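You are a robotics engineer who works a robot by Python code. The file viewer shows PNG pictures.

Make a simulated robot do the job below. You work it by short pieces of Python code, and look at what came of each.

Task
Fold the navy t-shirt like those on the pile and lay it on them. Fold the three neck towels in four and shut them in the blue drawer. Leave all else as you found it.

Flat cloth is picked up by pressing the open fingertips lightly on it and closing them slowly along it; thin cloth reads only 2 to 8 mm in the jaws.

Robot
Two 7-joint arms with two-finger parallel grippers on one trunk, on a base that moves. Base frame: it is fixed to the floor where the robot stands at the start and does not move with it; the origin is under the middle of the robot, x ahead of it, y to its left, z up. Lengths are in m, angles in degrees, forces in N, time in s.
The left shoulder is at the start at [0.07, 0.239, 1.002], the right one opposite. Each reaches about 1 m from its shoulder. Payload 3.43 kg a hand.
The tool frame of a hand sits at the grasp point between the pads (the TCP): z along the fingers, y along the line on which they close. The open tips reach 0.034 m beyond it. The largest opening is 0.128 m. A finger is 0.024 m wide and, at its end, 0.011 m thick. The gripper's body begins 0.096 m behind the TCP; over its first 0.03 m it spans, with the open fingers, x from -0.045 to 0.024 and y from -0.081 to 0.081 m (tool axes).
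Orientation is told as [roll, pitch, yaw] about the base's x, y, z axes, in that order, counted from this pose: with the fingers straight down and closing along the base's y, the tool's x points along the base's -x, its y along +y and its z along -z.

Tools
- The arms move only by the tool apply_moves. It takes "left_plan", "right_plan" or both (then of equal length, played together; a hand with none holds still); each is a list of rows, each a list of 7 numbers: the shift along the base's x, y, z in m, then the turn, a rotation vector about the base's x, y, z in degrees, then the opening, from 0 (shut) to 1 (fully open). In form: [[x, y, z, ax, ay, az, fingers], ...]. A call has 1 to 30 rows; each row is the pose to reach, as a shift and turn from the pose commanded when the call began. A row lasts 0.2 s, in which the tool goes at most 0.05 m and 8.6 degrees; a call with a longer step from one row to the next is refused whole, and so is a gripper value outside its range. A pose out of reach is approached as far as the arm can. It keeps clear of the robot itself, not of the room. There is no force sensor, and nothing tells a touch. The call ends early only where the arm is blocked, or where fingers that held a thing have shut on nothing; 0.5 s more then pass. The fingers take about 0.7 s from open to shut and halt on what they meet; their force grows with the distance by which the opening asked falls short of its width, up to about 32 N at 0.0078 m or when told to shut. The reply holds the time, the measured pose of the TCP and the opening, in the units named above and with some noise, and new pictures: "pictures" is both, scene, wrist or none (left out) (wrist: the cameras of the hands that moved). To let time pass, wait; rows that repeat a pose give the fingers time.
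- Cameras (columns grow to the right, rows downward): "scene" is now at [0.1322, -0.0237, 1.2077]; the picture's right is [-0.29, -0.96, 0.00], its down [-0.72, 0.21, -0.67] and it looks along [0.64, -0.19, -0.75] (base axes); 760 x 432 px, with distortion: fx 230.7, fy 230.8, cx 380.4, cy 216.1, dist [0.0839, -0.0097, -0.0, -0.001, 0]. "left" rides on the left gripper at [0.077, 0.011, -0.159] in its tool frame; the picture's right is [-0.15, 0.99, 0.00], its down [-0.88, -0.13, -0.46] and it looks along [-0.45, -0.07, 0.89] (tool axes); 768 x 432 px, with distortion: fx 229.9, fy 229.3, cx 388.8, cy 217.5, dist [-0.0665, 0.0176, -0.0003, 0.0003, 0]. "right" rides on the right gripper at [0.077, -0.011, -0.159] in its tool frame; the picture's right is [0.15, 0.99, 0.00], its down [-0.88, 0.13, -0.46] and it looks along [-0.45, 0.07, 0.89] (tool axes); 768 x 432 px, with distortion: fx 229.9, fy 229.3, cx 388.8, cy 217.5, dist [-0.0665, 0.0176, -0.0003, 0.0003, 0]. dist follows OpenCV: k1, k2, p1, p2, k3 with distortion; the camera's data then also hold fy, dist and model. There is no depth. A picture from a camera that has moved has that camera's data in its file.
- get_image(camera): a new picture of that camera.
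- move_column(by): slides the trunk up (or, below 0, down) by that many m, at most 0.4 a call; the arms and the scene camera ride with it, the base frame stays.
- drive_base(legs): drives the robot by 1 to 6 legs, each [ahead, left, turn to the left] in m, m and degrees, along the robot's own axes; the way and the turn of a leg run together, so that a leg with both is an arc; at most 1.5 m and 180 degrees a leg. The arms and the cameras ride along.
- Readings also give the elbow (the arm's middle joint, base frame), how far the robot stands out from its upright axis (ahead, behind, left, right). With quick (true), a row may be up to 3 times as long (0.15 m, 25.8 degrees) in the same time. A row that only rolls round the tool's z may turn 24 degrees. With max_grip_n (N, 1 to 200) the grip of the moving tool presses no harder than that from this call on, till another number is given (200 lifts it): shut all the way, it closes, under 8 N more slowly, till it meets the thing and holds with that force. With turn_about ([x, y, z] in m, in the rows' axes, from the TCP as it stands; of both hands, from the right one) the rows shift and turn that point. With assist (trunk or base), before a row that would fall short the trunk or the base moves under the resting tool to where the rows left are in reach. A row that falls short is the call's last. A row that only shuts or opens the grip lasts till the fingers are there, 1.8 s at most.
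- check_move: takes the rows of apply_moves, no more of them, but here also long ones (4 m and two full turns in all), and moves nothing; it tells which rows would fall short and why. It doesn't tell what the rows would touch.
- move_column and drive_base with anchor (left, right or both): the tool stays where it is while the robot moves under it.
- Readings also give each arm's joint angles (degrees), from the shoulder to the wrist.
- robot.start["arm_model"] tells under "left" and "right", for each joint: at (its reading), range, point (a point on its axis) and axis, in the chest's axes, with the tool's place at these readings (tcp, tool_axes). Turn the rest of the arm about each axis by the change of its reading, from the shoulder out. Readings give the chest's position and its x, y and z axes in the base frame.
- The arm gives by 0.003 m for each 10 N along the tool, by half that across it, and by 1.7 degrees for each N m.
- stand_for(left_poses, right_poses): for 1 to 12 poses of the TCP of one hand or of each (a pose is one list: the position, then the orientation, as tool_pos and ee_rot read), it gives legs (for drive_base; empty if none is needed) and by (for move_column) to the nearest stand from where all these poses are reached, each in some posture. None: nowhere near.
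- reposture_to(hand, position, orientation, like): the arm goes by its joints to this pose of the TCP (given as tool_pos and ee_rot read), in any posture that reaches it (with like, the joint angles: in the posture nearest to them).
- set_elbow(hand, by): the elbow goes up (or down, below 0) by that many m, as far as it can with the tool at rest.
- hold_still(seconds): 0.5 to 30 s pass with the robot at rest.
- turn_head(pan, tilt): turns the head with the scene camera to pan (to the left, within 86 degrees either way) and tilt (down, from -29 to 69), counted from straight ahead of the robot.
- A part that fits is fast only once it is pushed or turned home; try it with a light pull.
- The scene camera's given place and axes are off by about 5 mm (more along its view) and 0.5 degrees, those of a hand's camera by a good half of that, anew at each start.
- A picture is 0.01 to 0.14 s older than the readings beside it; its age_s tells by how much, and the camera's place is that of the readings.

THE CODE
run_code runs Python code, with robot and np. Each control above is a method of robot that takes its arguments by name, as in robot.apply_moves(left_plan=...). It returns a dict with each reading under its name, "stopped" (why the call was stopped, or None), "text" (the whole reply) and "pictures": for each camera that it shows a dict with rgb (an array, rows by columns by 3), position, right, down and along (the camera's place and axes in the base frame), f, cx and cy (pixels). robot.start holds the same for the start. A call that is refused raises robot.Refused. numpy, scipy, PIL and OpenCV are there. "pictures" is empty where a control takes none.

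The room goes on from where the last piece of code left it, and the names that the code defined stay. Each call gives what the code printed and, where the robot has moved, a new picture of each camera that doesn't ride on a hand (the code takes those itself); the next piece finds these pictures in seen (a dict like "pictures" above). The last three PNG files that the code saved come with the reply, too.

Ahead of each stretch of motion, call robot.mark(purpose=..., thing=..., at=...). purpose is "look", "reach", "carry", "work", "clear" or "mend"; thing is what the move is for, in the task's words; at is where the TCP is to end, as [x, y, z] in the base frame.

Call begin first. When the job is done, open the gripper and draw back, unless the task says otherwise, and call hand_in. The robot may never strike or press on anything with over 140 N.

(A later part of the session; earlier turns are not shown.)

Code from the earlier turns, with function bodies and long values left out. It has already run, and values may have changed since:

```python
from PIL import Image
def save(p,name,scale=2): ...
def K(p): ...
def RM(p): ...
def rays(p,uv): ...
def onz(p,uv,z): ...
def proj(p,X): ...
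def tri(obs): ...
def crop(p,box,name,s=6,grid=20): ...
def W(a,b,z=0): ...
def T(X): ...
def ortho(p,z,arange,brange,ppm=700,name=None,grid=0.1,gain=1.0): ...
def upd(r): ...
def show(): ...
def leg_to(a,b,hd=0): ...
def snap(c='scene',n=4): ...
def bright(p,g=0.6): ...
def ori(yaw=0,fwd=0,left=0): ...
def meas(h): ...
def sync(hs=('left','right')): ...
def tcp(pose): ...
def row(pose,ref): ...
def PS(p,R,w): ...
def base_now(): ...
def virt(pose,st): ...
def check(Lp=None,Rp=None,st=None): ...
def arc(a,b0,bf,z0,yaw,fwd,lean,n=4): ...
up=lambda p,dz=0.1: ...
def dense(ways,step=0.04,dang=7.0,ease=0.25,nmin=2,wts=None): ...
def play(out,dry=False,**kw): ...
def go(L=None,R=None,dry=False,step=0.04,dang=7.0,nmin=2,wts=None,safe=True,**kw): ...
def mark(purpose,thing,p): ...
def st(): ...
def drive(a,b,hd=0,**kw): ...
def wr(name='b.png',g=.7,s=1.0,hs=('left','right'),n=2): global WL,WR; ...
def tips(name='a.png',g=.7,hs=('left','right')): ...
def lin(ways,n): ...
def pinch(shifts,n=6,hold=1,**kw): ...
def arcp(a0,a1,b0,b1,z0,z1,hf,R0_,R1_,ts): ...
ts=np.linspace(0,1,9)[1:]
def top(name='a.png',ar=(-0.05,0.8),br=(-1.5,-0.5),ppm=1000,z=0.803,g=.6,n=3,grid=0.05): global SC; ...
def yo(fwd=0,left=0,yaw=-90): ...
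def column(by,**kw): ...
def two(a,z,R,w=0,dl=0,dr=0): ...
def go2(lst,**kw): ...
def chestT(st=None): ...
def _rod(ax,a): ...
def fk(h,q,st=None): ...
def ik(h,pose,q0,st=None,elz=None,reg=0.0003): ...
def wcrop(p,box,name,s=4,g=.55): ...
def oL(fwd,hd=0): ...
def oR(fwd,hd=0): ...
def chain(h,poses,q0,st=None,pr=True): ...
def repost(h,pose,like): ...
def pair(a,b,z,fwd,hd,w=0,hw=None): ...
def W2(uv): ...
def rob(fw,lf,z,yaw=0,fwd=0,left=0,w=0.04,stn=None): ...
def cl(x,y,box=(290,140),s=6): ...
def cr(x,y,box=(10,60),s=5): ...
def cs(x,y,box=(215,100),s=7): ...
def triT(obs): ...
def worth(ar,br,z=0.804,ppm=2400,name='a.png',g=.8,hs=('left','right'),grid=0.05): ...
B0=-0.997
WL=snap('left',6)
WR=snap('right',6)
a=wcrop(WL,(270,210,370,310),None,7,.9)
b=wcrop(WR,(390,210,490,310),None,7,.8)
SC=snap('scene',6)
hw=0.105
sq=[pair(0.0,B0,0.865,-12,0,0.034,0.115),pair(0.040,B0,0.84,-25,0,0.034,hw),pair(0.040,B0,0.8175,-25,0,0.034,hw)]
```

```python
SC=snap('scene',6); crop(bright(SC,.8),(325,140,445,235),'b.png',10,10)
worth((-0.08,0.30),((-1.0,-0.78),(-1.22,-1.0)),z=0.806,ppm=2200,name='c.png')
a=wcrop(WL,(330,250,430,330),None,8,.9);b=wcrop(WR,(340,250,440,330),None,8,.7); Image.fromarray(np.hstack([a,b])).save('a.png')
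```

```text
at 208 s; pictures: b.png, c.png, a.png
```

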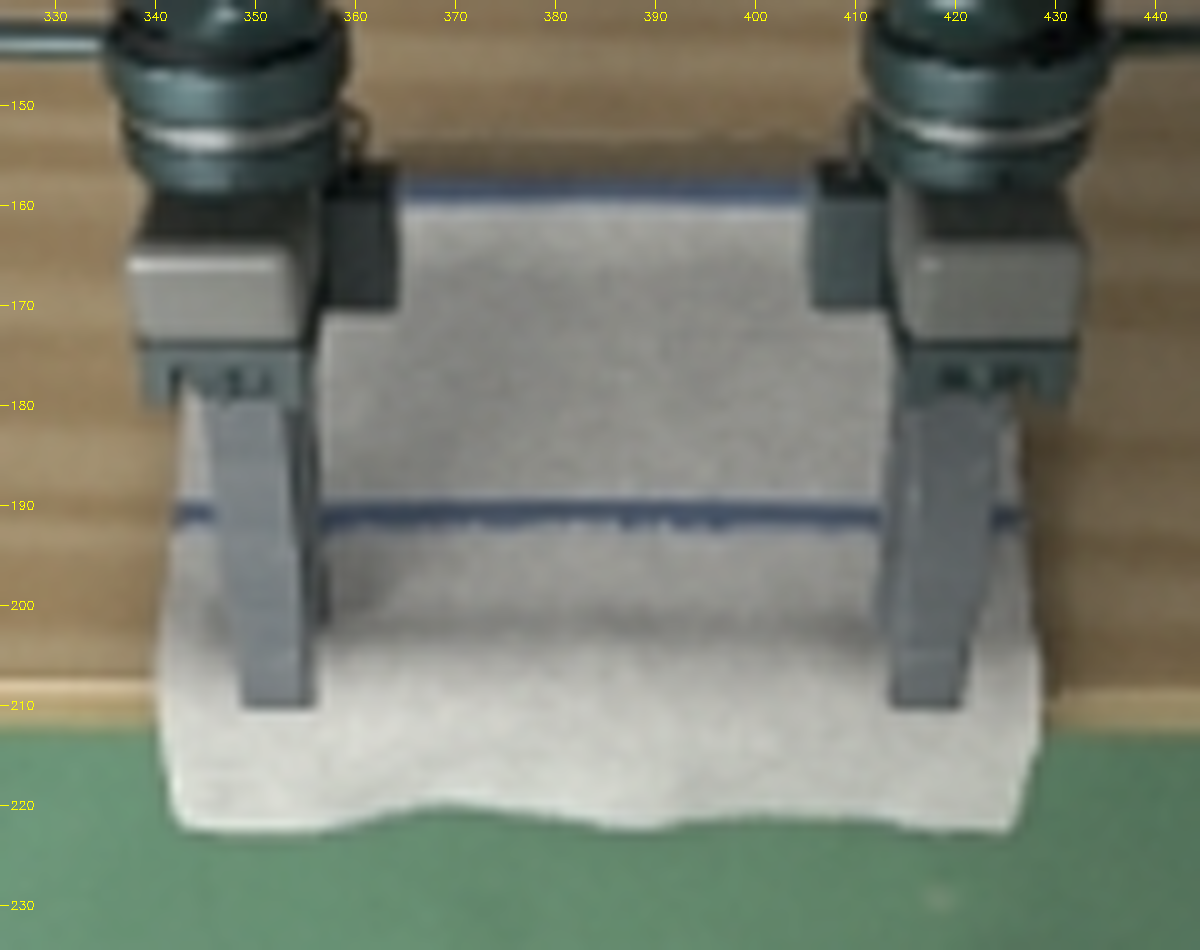

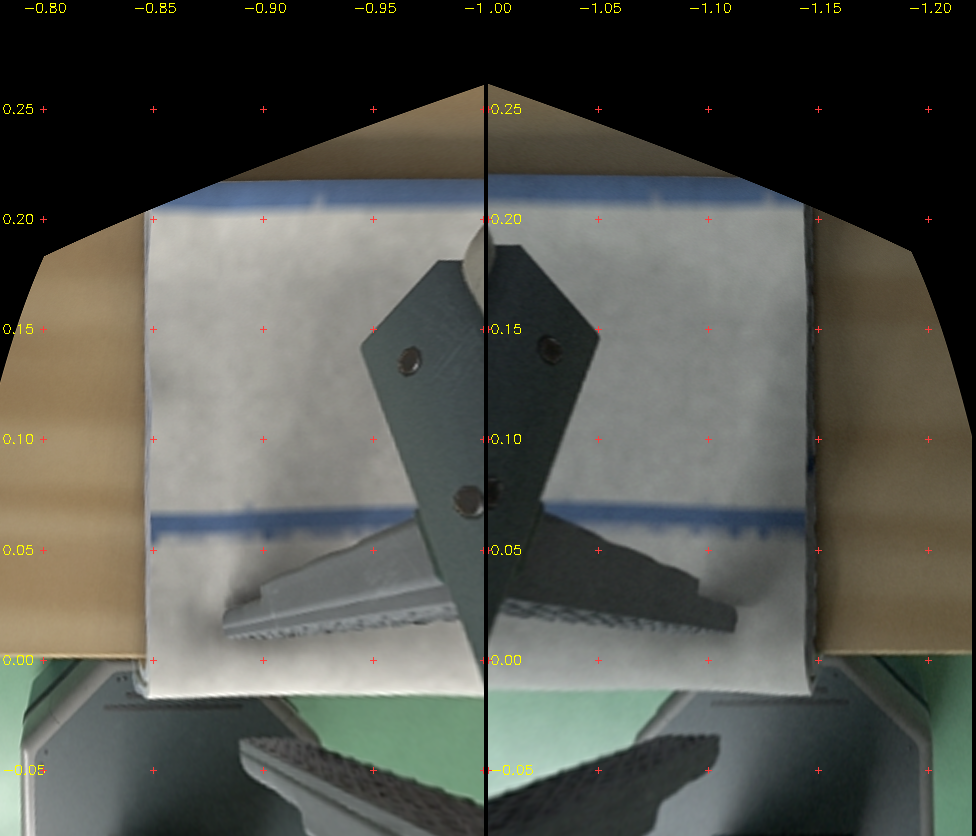

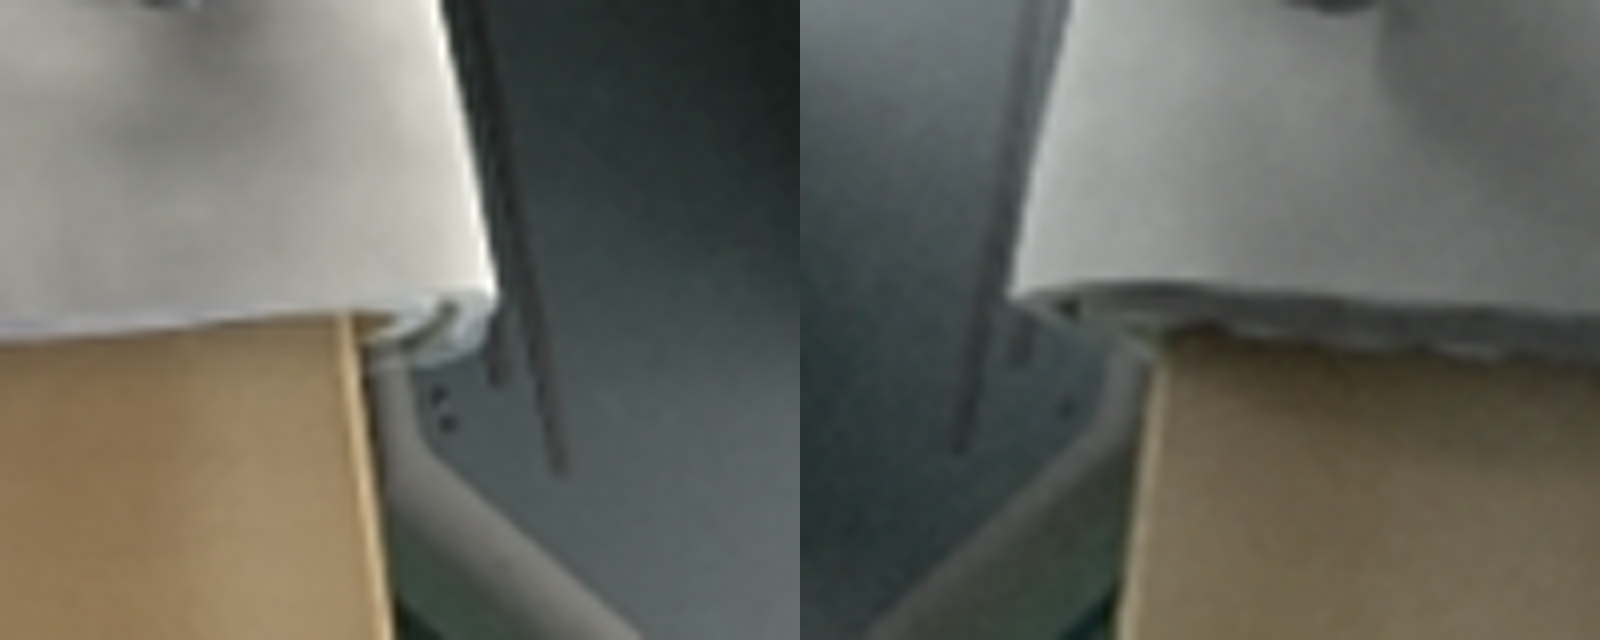

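```python
hw=0.105
sq=[pair(0.02,B0,0.84,-15,0,0.03,hw),pair(0.10,B0,0.835,0,0,0.03,hw),pair(0.12,B0,0.806,0,0,0.03,hw)]
mark('mend','white neck towel',pair(0.155,B0,0.806,0,0,0.03,hw)[0])
go2(sq,wts=[1,1,2]); st()
go2([pair(0.154,B0,0.806,0,0,0.03,hw)],step=0.012)
mark('reach','white neck towel',PS([0.23,-0.87,0.85],ori(),0.03))
go([PS([0.154,B0+hw,0.83],oL(0),0.03),PS([0.08,-0.86,0.87],ori(-45),0.03)],[PS([0.154,B0-hw,0.83],oR(0),0.03),PS([-0.05,-1.10,0.87],ori(45),0.03)])
drive(-0.38,-1.0,0); st(); wr(n=2)
top(ar=(-0.1,0.4),br=(-1.25,-0.75),ppm=1800,g=.8)
```

```text
left tip [ 0.1205 -0.892   0.808 ] cmd-meas mm [-0.5 -0.  -2. ] dir [-0. -0. -1.] w 0.0296 j [77.7, 20.6, -105.8, 80.7, 81.1, -68.4, -27.5]
right tip [ 0.1195 -1.1019  0.8075] cmd-meas mm [ 0.5 -0.1 -1.5] dir [-0.  0. -1.] w 0.0303 j [80.1, 22.2, -109.9, 82.6, 83.0, -65.4, -25.7]
base [-0.52  -0.997  0.5    1.304] t 210.2 stopped None
left tip [ 0.2207 -0.8664  0.8704] cmd-meas mm [0. 0. 0.] dir [ 0. -0. -1.] w 0.0298 j [82.9, 28.7, -104.9, 96.3, 81.1, -72.4, 24.2]
right tip [ 0.0886 -1.105   0.8708] cmd-meas mm [0. 0. 0.] dir [ 0. -0. -1.] w 0.0304 j [82.7, 30.7, -108.9, 120.0, 72.3, -74.0, 48.7]
base [-0.382 -0.998  0.3    1.304] t 217.5 stopped None
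at 218 s; pictures: scene, b.png, a.png
```

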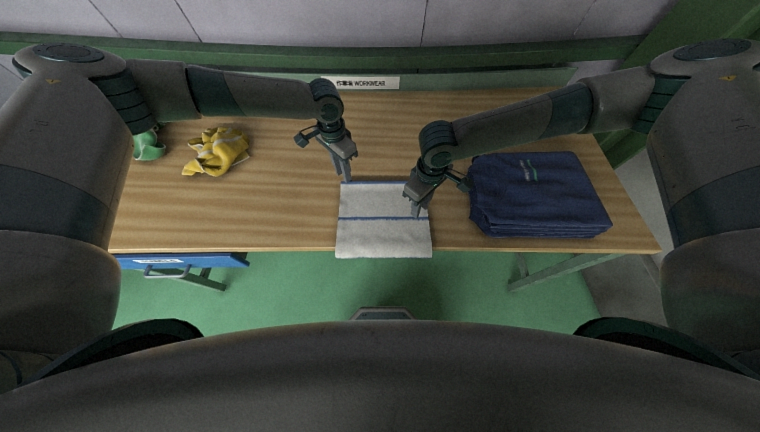

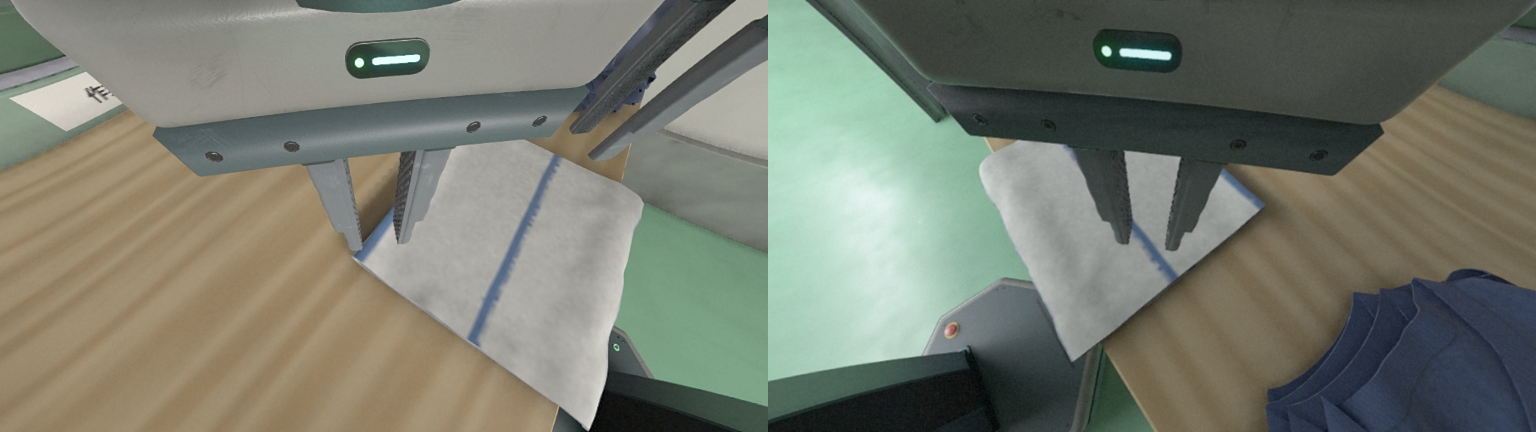

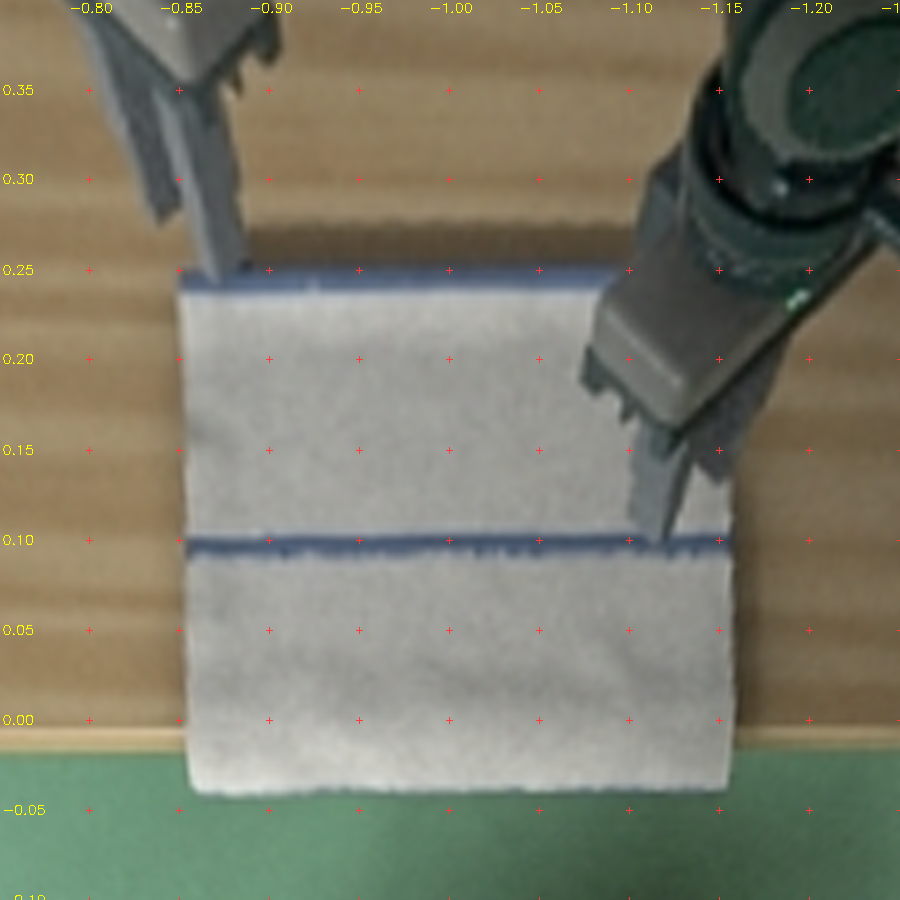

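```python
Rt=ori(0,0,-10)
bE=-0.847
Lp=PS([0.235,bE-0.013,0.803],Rt,0.034); Rp=PS([0.014,bE-0.014,0.803],Rt,0.034)
mark('reach','white neck towel',Lp)
go([PS([0.24,-0.86,0.86],ori(-10,0,-8),0.034),up(Lp,0.03)],[PS([0.02,-0.94,0.86],ori(10,0,-6),0.034),up(Rp,0.03)]); st(); wr(n=2)
worth(((0.15,0.32),(-0.07,0.10)),(-0.96,-0.76),z=0.806,ppm=3500,name='c.png')
```

```text
left tip [ 0.2355 -0.8589  0.8325] cmd-meas mm [-0.5 -1.1  0.5] dir [ 0.   -0.17 -0.98] w 0.0326 j [76.0, 33.1, -100.2, 91.8, 82.1, -64.1, 59.6]
right tip [ 0.0144 -0.8602  0.8328] cmd-meas mm [-0.4 -0.8  0.2] dir [-0.   -0.18 -0.98] w 0.0333 j [72.1, -8.8, -104.7, 95.3, 74.0, -89.9, 108.1]
base [-0.382 -0.998  0.3    1.304] t 220.3 stopped None
at 220 s; pictures: scene, b.png, c.png
```

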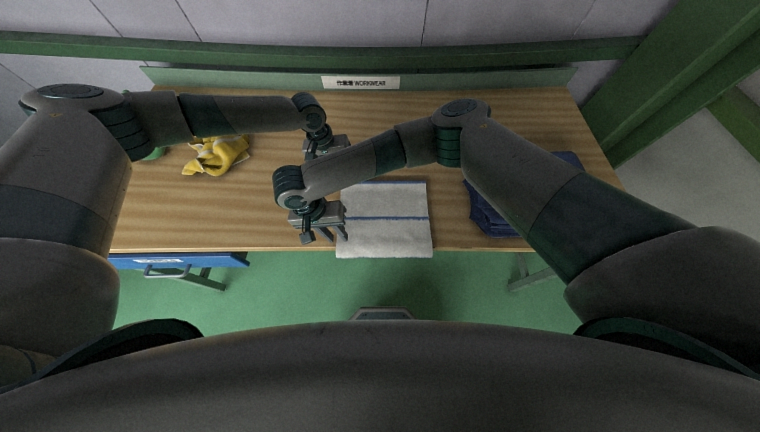

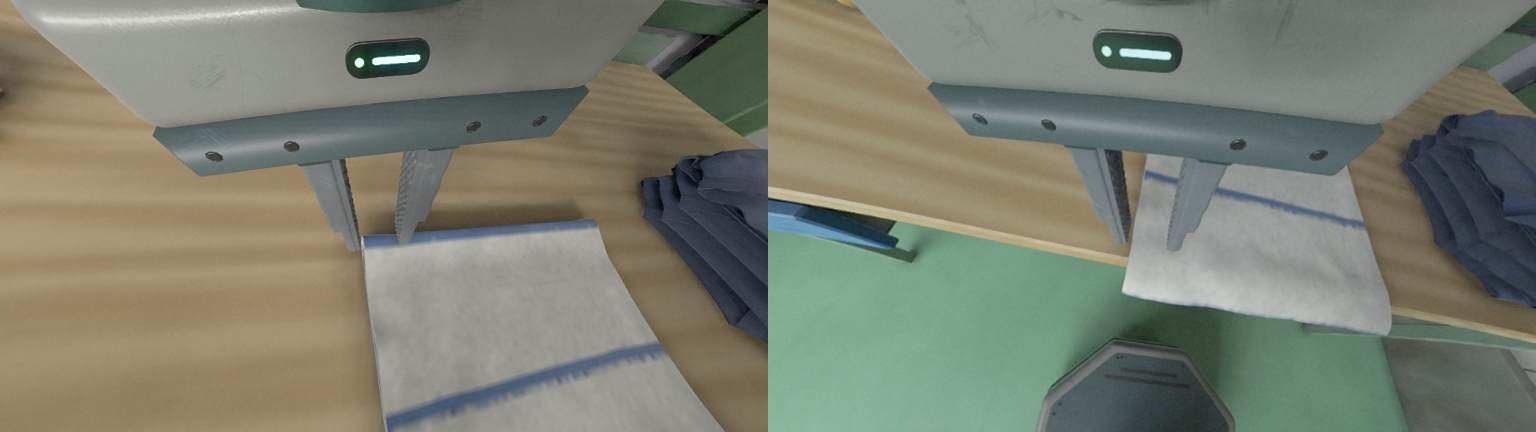

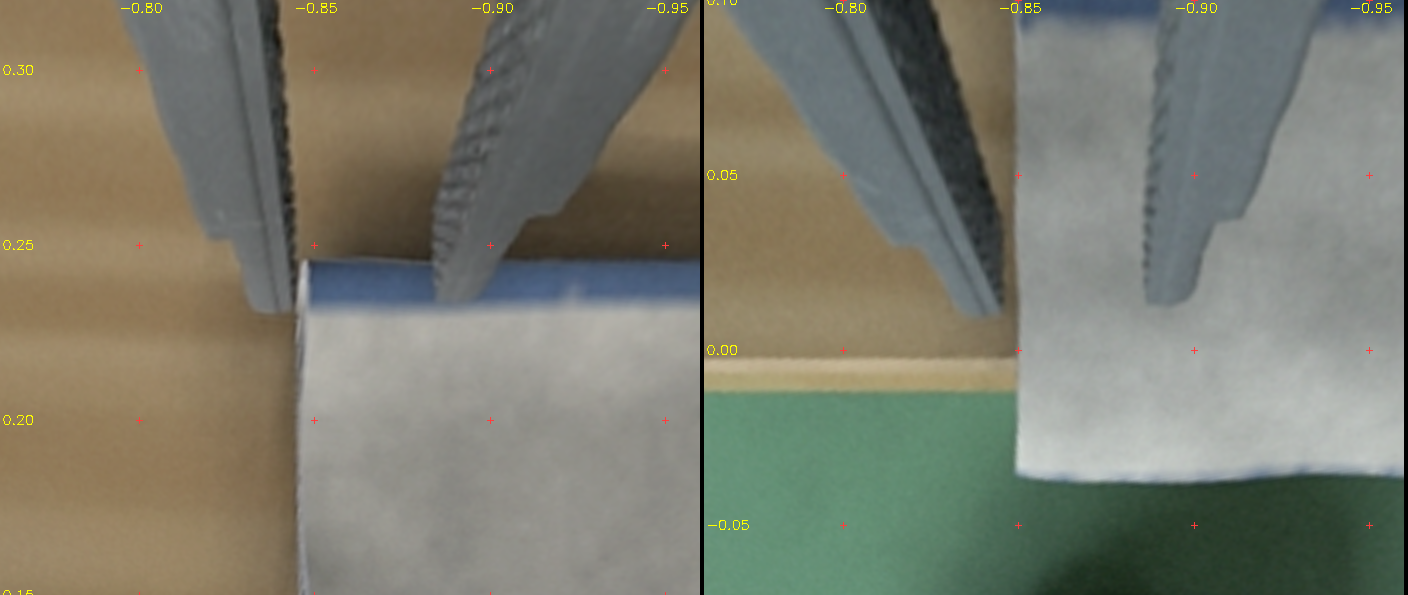

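```python
Lp=PS([0.227,-0.859,0.8033],Rt,0.034); Rp=PS([0.013,-0.8625,0.8033],Rt,0.034)
mark('work','white neck towel',Lp)
go([Lp],[Rp],step=0.012); st()
pinch({'left':[0,-0.009,0.0005],'right':[0,-0.009,0.0005]},n=6); st(); wr(); tips()
```

```text
left tip [ 0.2266 -0.859   0.8057] cmd-meas mm [ 0.4  0.  -2.4] dir [ 0.   -0.18 -0.98] w 0.0325 j [73.4, 33.0, -100.6, 91.1, 80.1, -62.1, 59.6]
right tip [ 0.013  -0.8624  0.8044] cmd-meas mm [ 0.  -0.1 -1.1] dir [ 0.   -0.18 -0.98] w 0.0332 j [69.7, -8.8, -106.6, 93.2, 71.6, -88.2, 107.1]
base [-0.382 -0.998  0.3    1.304] t 221.5 stopped None
left tip [ 0.2271 -0.8659  0.8065] cmd-meas mm [-0.1 -2.1 -2.7] dir [-0.   -0.17 -0.99] w 0.0083 j [73.5, 31.9, -100.5, 90.6, 80.2, -62.9, 60.2]
right tip [ 0.0133 -0.8704  0.8048] cmd-meas mm [-0.3 -1.1 -1. ] dir [ 0.   -0.18 -0.98] w 0.0111 j [69.8, -7.8, -106.7, 94.6, 71.2, -88.3, 107.4]
base [-0.382 -0.998  0.3    1.304] t 223.3 stopped None
at 223 s; pictures: scene, b.png, a.png
```

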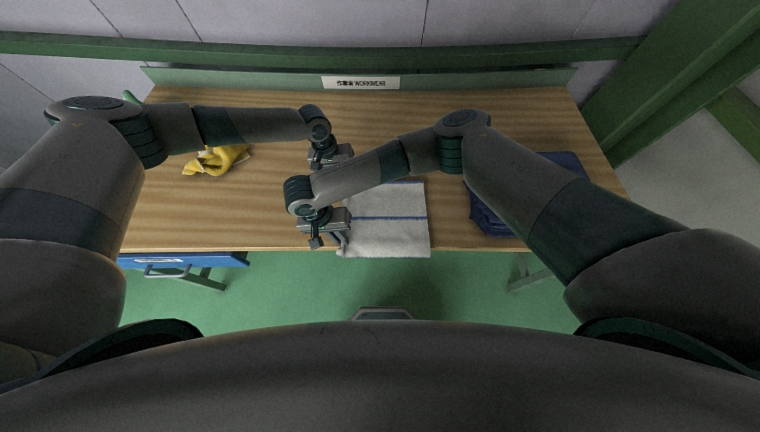

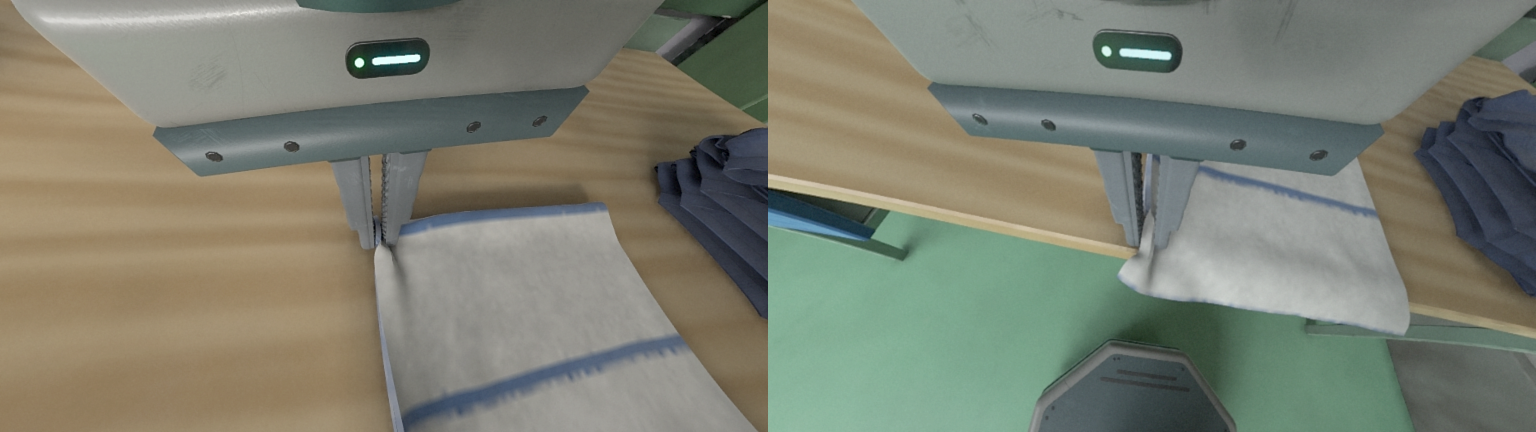

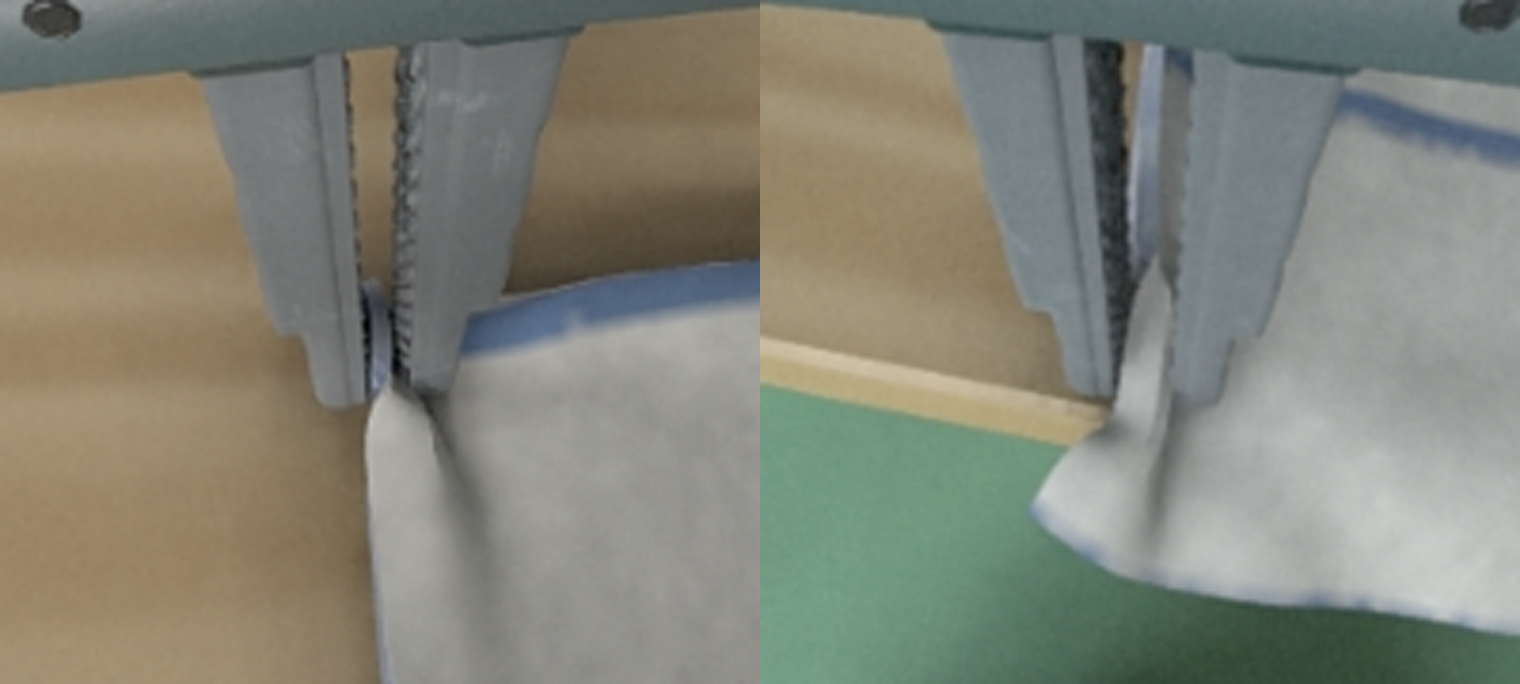

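```python
far=arcp(0.227,0.229,-0.868,-1.112,0.805,0.828,0.78,Rt,ori(0,0,18),ts)
near=arcp(0.013,0.013,-0.871,-1.112,0.805,0.828,0.78,Rt,ori(0,0,18),ts)
go(far,near,dry=True,step=0.03)
mark('work','white neck towel',far[-1])
go(far,near,step=0.028); st(); wr(n=3); tips()
worth(((0.08,0.32),(-0.07,0.17)),(-1.2,-0.95),z=0.81,ppm=2800,name='c.png')
```

```text
12 rows: every row is in reach
left tip [ 0.2292 -1.1123  0.8276] cmd-meas mm [-0.2  0.3  0.4] dir [ 0.    0.31 -0.95] w 0.0071 j [76.2, -17.3, -108.6, 48.4, 82.3, -87.2, 69.2]
right tip [ 0.0141 -1.1122  0.8272] cmd-meas mm [-1.1  0.2  0.8] dir [-0.    0.31 -0.95] w 0.0114 j [65.4, 45.8, -102.1, 130.2, 57.1, -61.9, 90.0]
base [-0.382 -0.998  0.3    1.305] t 227.1 stopped None
at 227 s; pictures: scene, b.png, a.png, c.png
```

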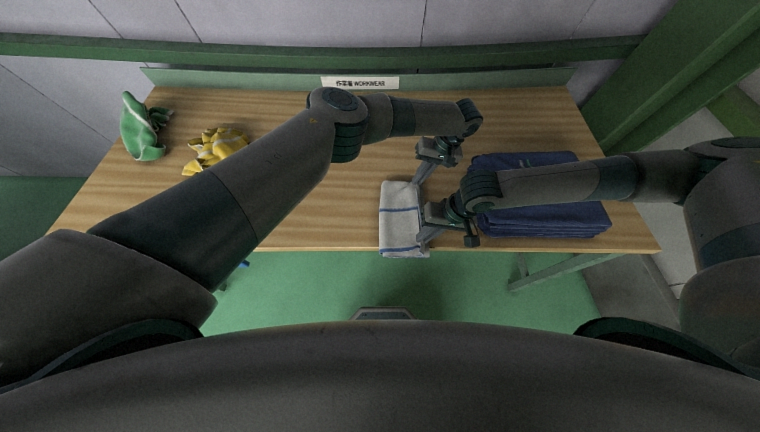

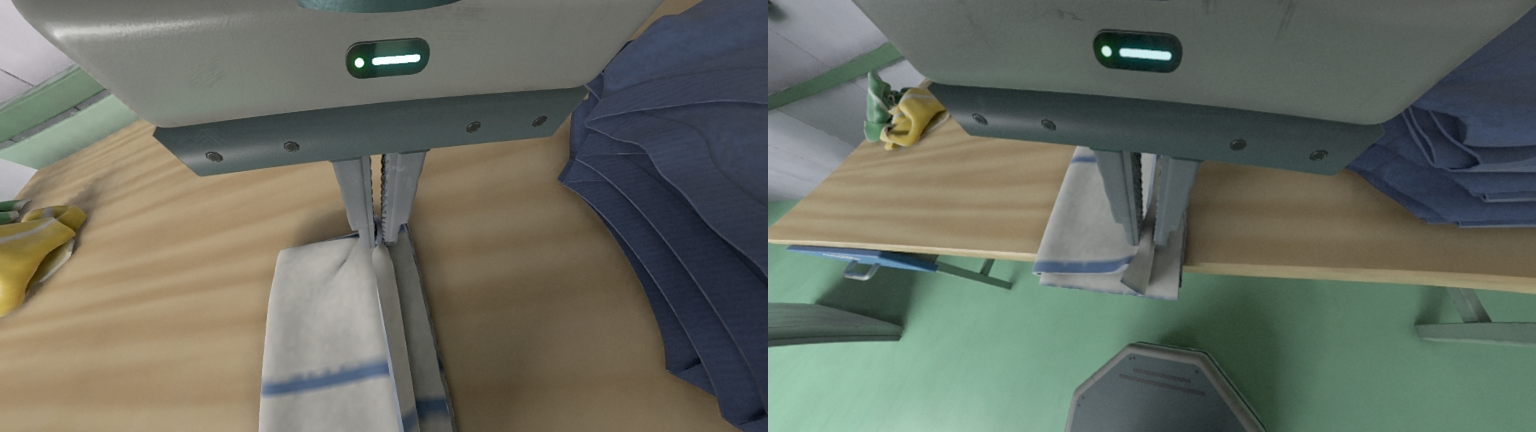

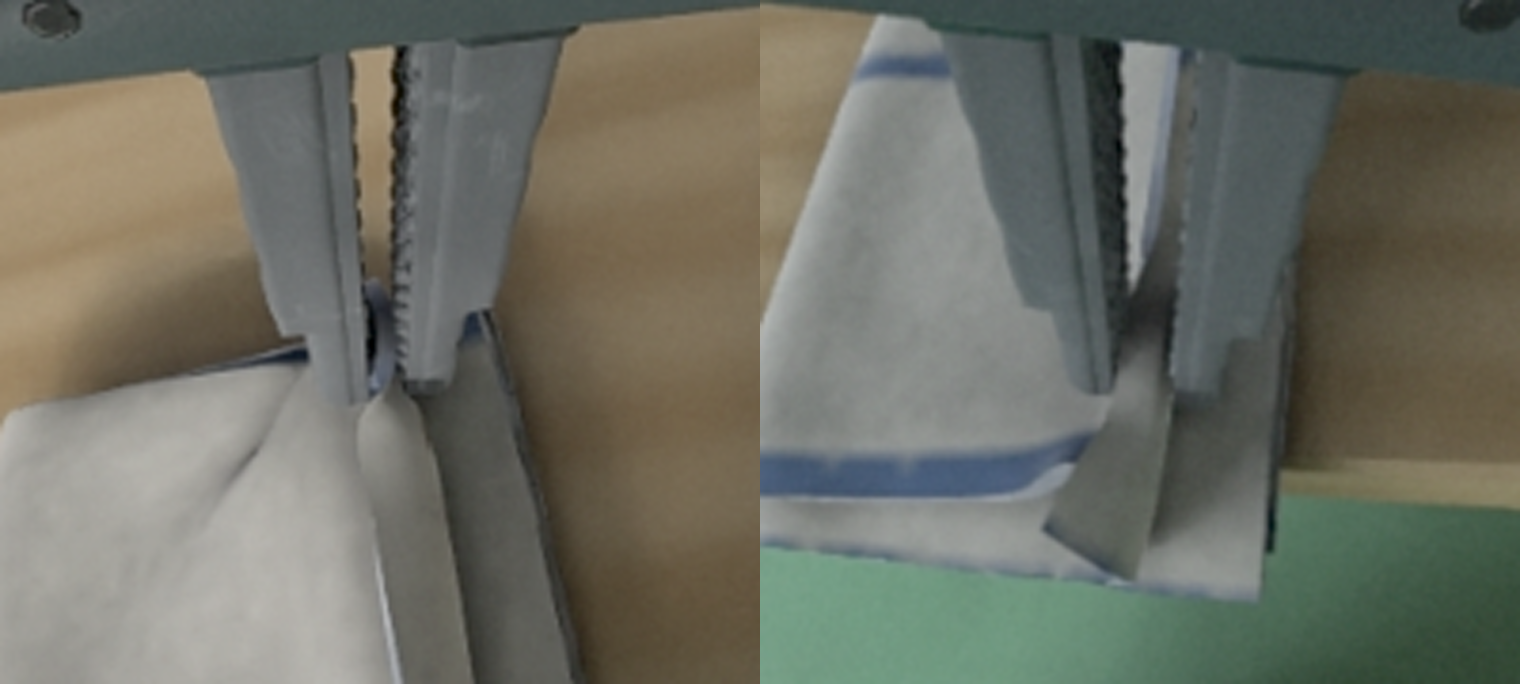

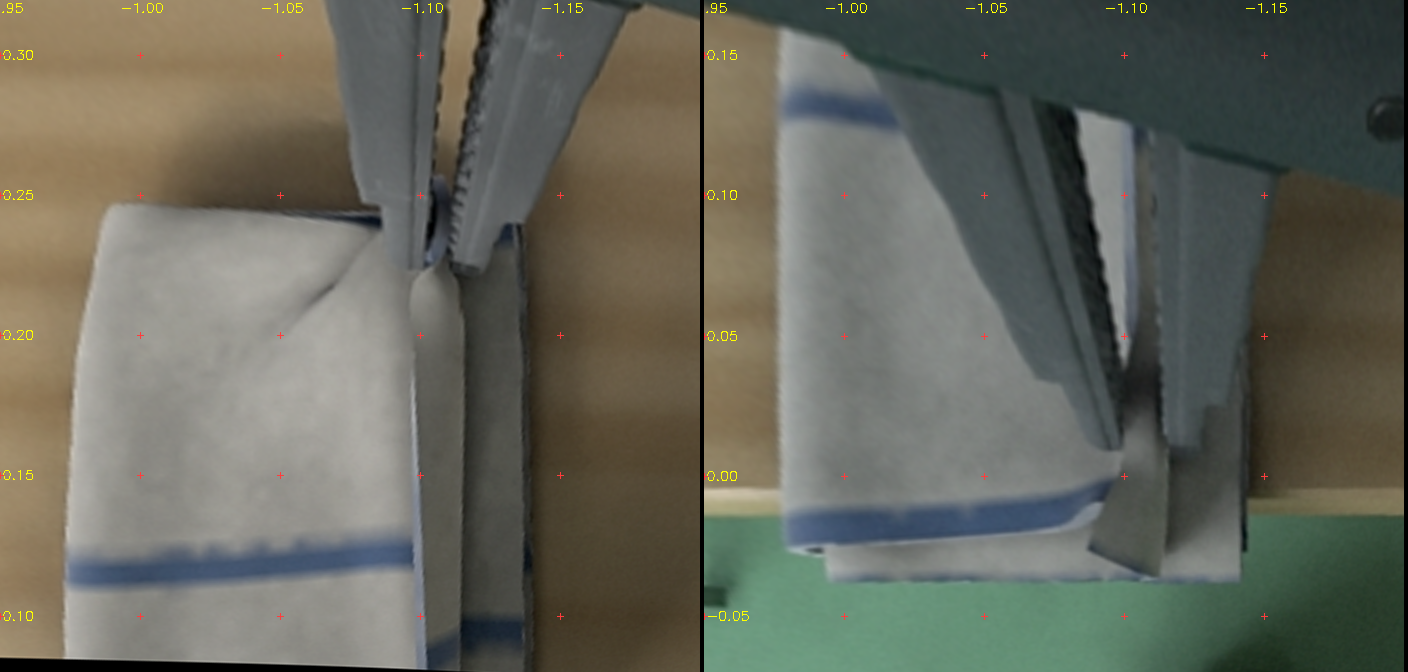

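```python
def rel(a,z,b0):
    return [PS([a,b0+0.002,z+0.004],ori(0,0,5),0.028),PS([a,b0,z],ori(0,0,-14),0.032),PS([a,b0-0.058,z-0.002],ori(0,0,-14),0.032),PS([a,b0-0.07,z+0.05],ori(0,0,-10),0.034)]
Lw=rel(0.222,0.827,-1.112); Rw=rel(0.008,0.824,-1.112)
go(Lw,Rw,dry=True)
mark('clear','white neck towel',Lw[-1])
go(Lw,Rw,wts=[1.3,1.2,2.5,1.2]); st(); wr(n=3)
worth(((0.05,0.32),(-0.07,0.20)),(-1.2,-0.92),z=0.812,ppm=2600,name='c.png')
```

```text
10 rows: every row is in reach
left tip [ 0.2222 -1.1825  0.876 ] cmd-meas mm [-0.2  0.5  1. ] dir [-0.   -0.18 -0.98] w 0.0343 j [77.6, -4.7, -97.4, 68.8, 83.5, -69.8, 74.0]
right tip [ 0.0085 -1.1821  0.8731] cmd-meas mm [-0.5  0.1  0.9] dir [-0.   -0.17 -0.98] w 0.0345 j [76.6, 36.1, -107.0, 133.9, 66.5, -90.2, 101.8]
base [-0.382 -0.998  0.3    1.305] t 230.3 stopped None
at 230 s; pictures: scene, b.png, c.png
```

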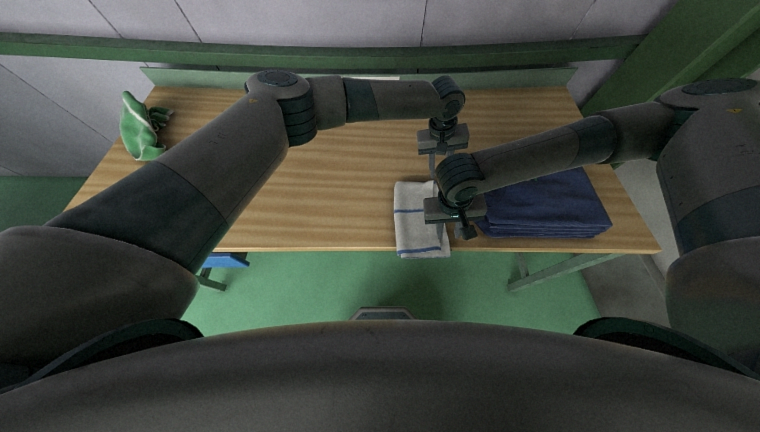

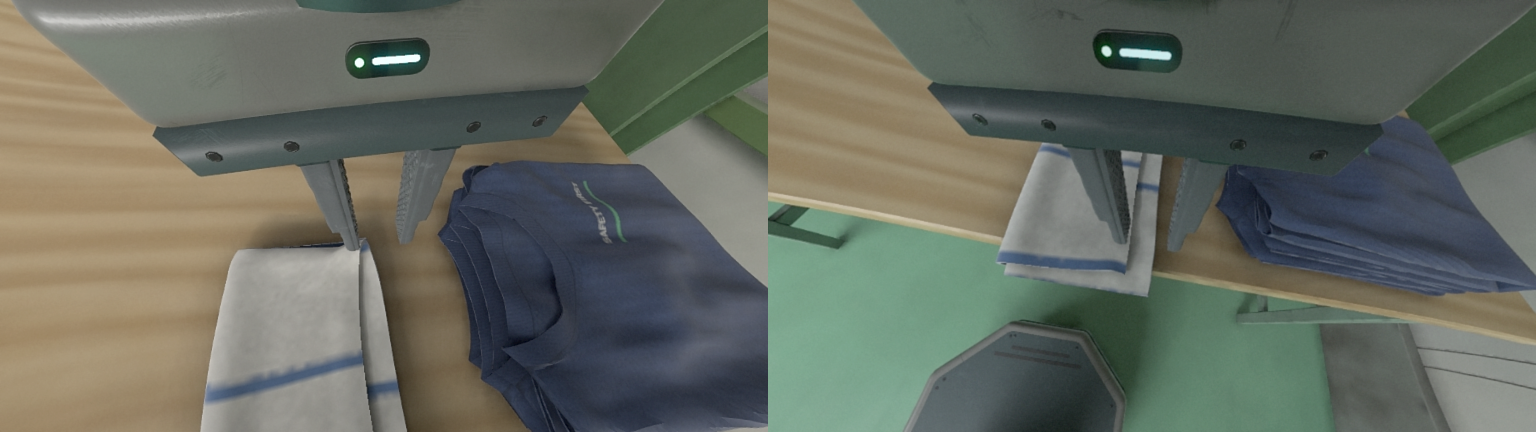

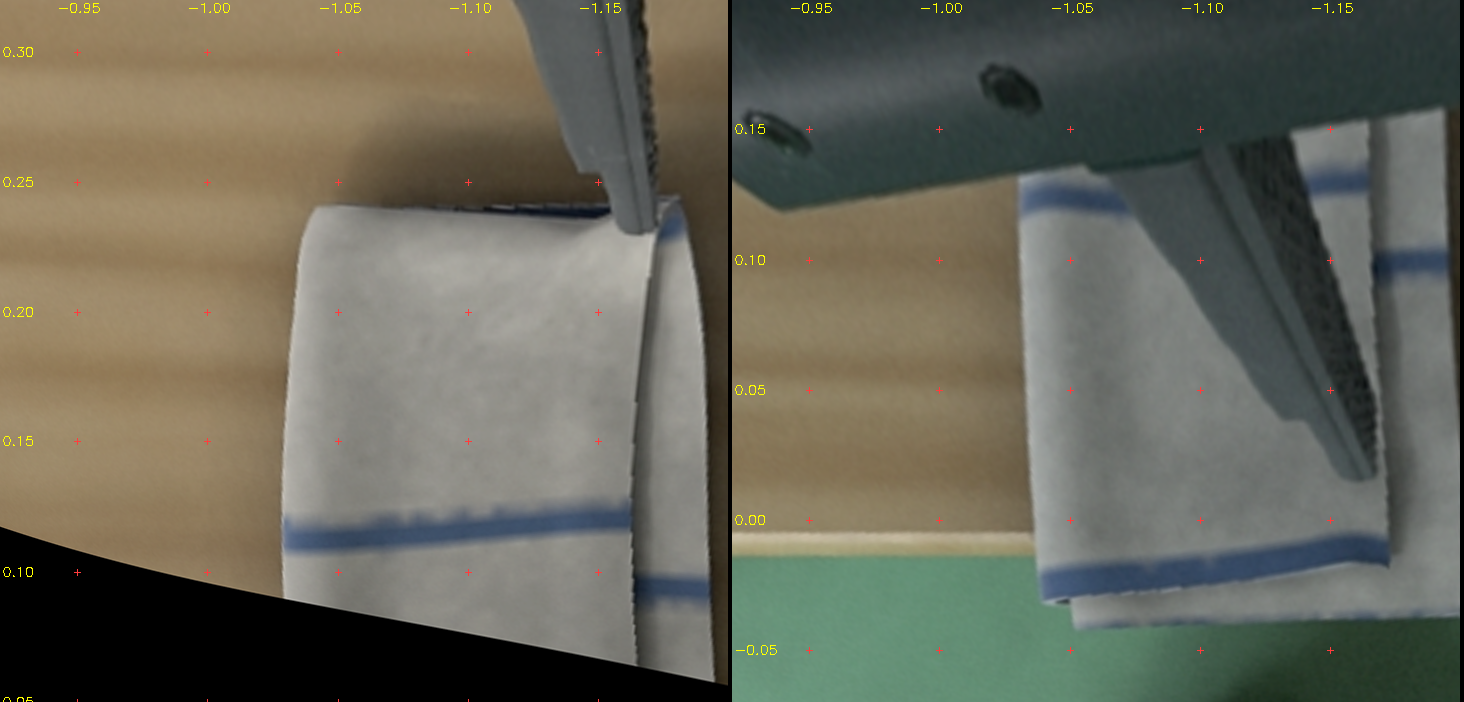

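```python
WL=snap('left',6);WR=snap('right',6);SC=snap('scene',6)
a=wcrop(WL,(190,225,420,432),None,3.5,.9);b=wcrop(WR,(215,130,415,310),None,4,.9); Image.fromarray(np.hstack([a[:720],b[:720]])).save('a.png')
crop(bright(SC,.8),(380,165,470,270),'b.png',9,10)
print('top stripe right end',triT([(WL,W2((361,359))),(WR,W2((1139-768,163)))]))
print('top stripe left end',triT([(WL,W2((206,394))),(WR,W2((1042-768,148))),(SC,(393.5,211))]))
print('low stripe right end',triT([(WL,W2((397,387))),(WR,W2((1159-768,189)))]))
```

```text
top stripe right end (array([ 0.1222, -1.1617,  0.8265]), [-2.0, 0.6, 1.4, 0.1])
top stripe left end (array([ 0.1142, -1.0384,  0.8242]), [-5.2, -1.1, 0.9, 0.5, -0.7, -0.5])
low stripe right end (array([ 0.0937, -1.1929,  0.8196]), [-2.7, 0.8, 2.0, 0.1])
at 230 s; pictures: a.png, b.png
```

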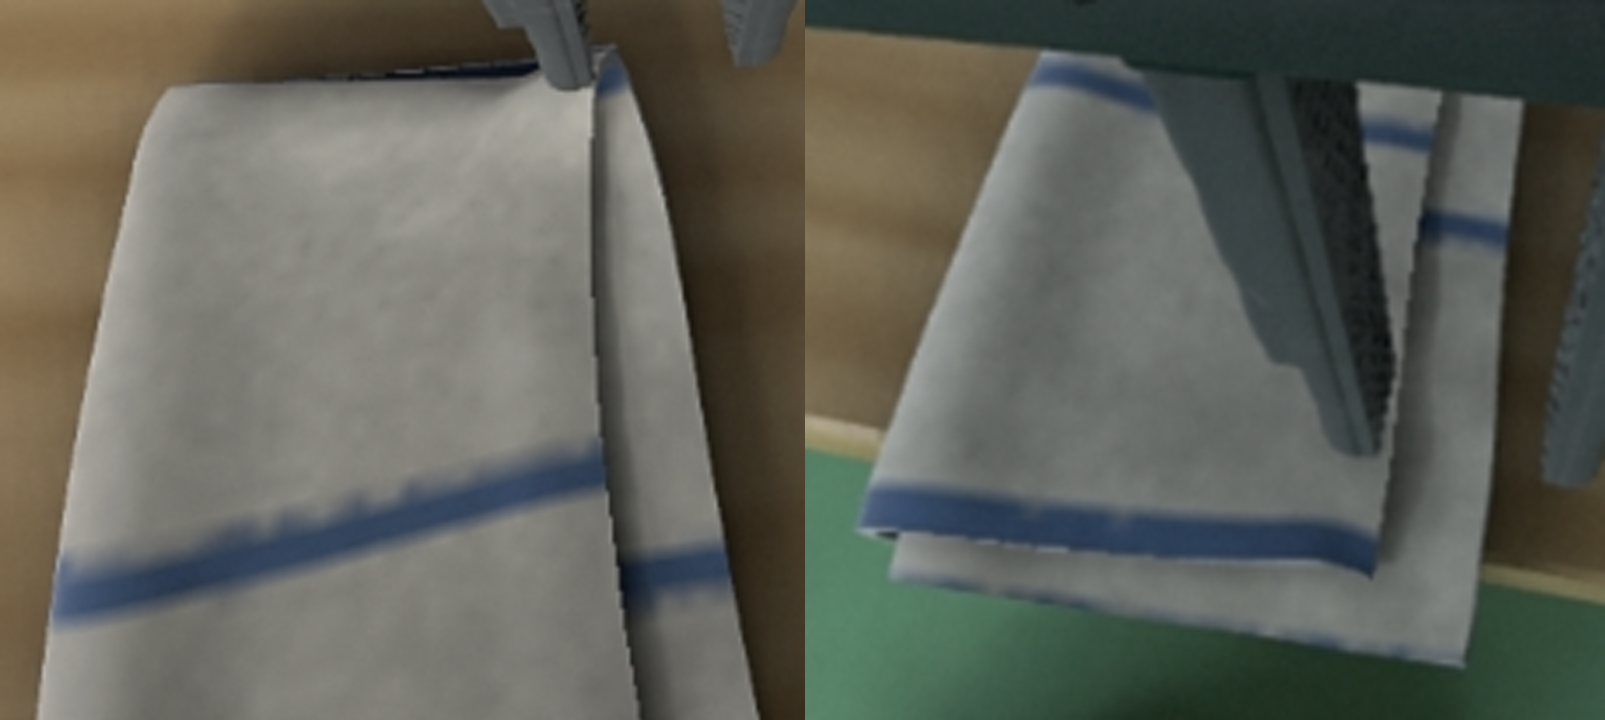

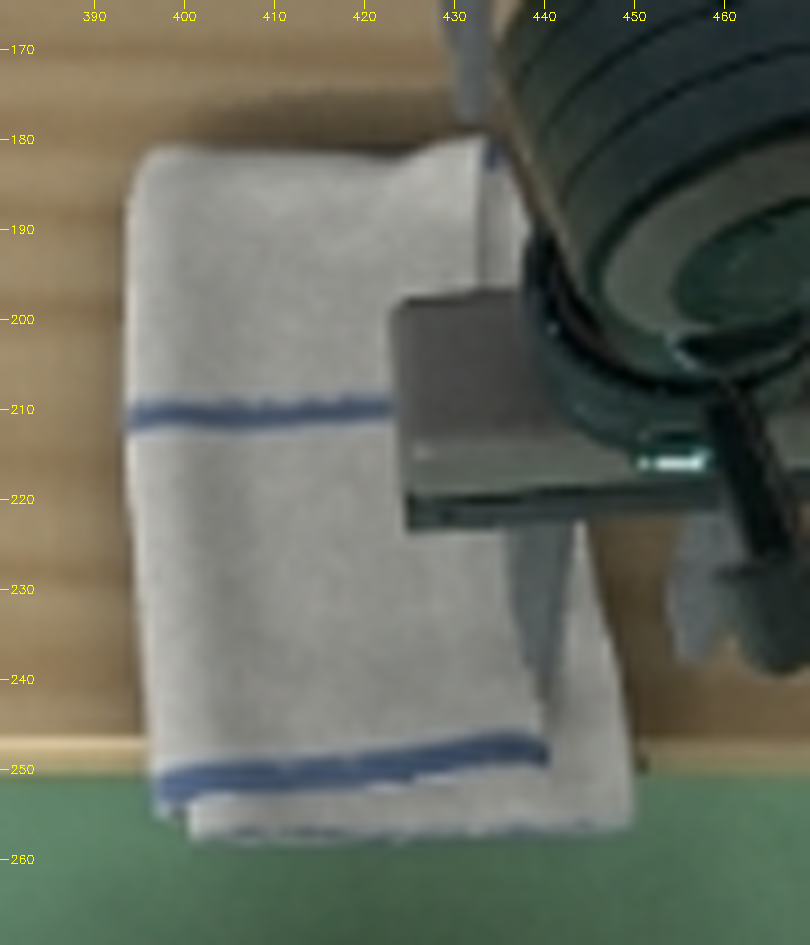

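```python
stn=(-0.27,-0.50,0,1.304)
Lp=rob(0.56,0.25,1.0,-30,0,0,0.04); Rp=rob(0.56,-0.10,1.0,30,0,0,0.04)
go([PS([0.22,-1.05,0.96],ori(-10),0.04),Lp],[PS([0.04,-1.17,0.95],ori(10),0.04),Rp],dry=True)
mark('reach','yellow neck towel',rob(0.56,0.25,1.0,stn=stn))
go([PS([0.22,-1.05,0.96],ori(-10),0.04),Lp],[PS([0.04,-1.17,0.95],ori(10),0.04),Rp])
wr(n=2,name='c.png')
drive(*stn[:3]); st(); wr(n=5); SC=snap('scene',5)
```

```text
12 rows: every row is in reach
left tip [ 0.2864 -0.2398  0.9988] cmd-meas mm [0. 0. 0.] dir [ 0. -0. -1.] w 0.0403 j [93.1, 48.0, -99.3, 112.5, 89.0, -82.5, 34.5]
right tip [ 0.2902 -0.5899  0.9991] cmd-meas mm [0. 0. 0.] dir [ 0. -0. -1.] w 0.0405 j [90.2, 29.8, -95.2, 108.7, 88.0, -85.1, 49.1]
base [-0.269 -0.495  0.5    1.302] t 237.6 stopped None
at 238 s; pictures: scene, c.png, b.png
```

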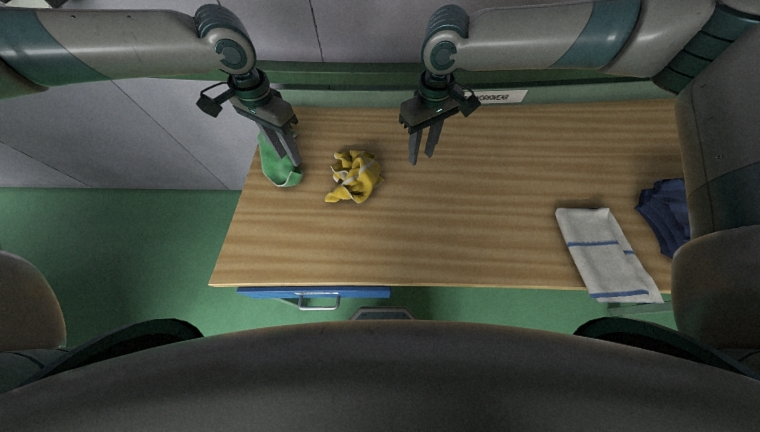

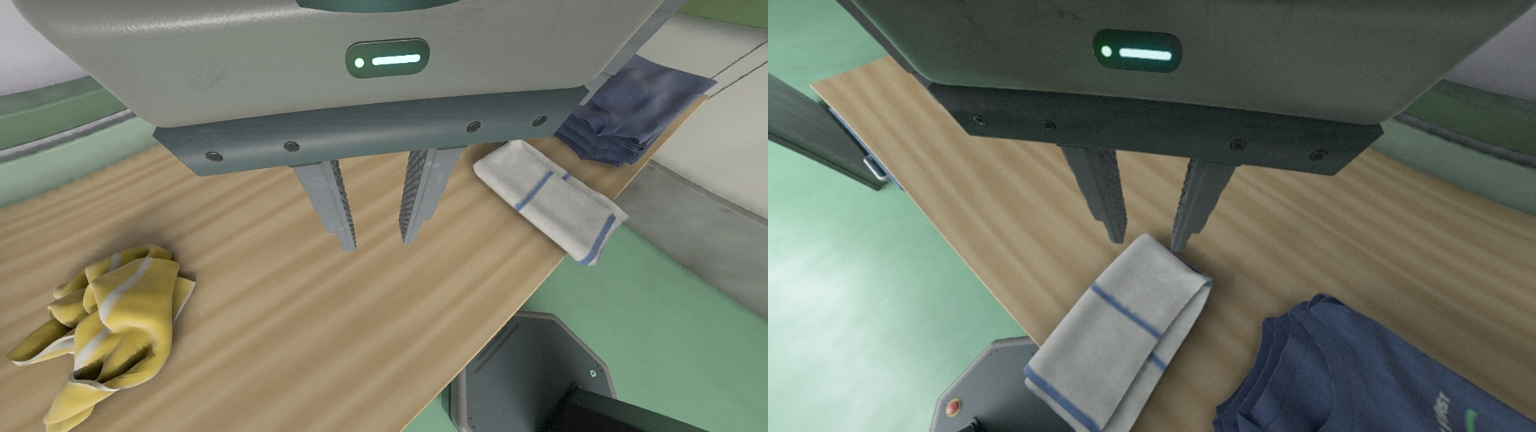

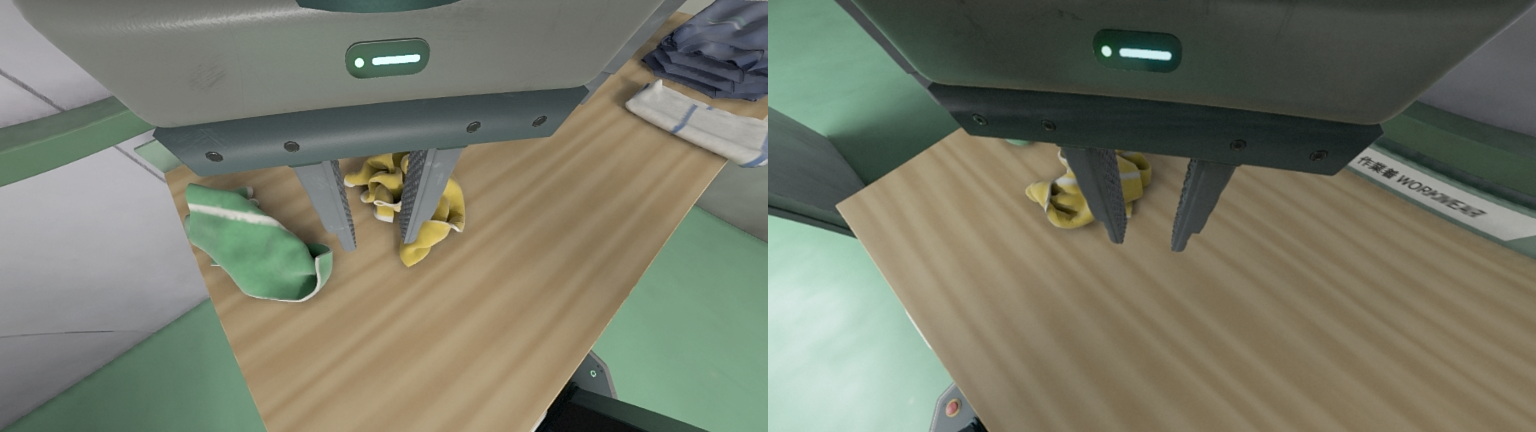

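```python
wcrop(WL,(330,140,480,280),'a.png',7,.8)
wcrop(WR,(245,135,400,240),'b.png',8,.7)
crop(bright(SC,.8),(315,140,395,212),'c.png',13,10)
```

```text
at 238 s; pictures: a.png, b.png, c.png
```

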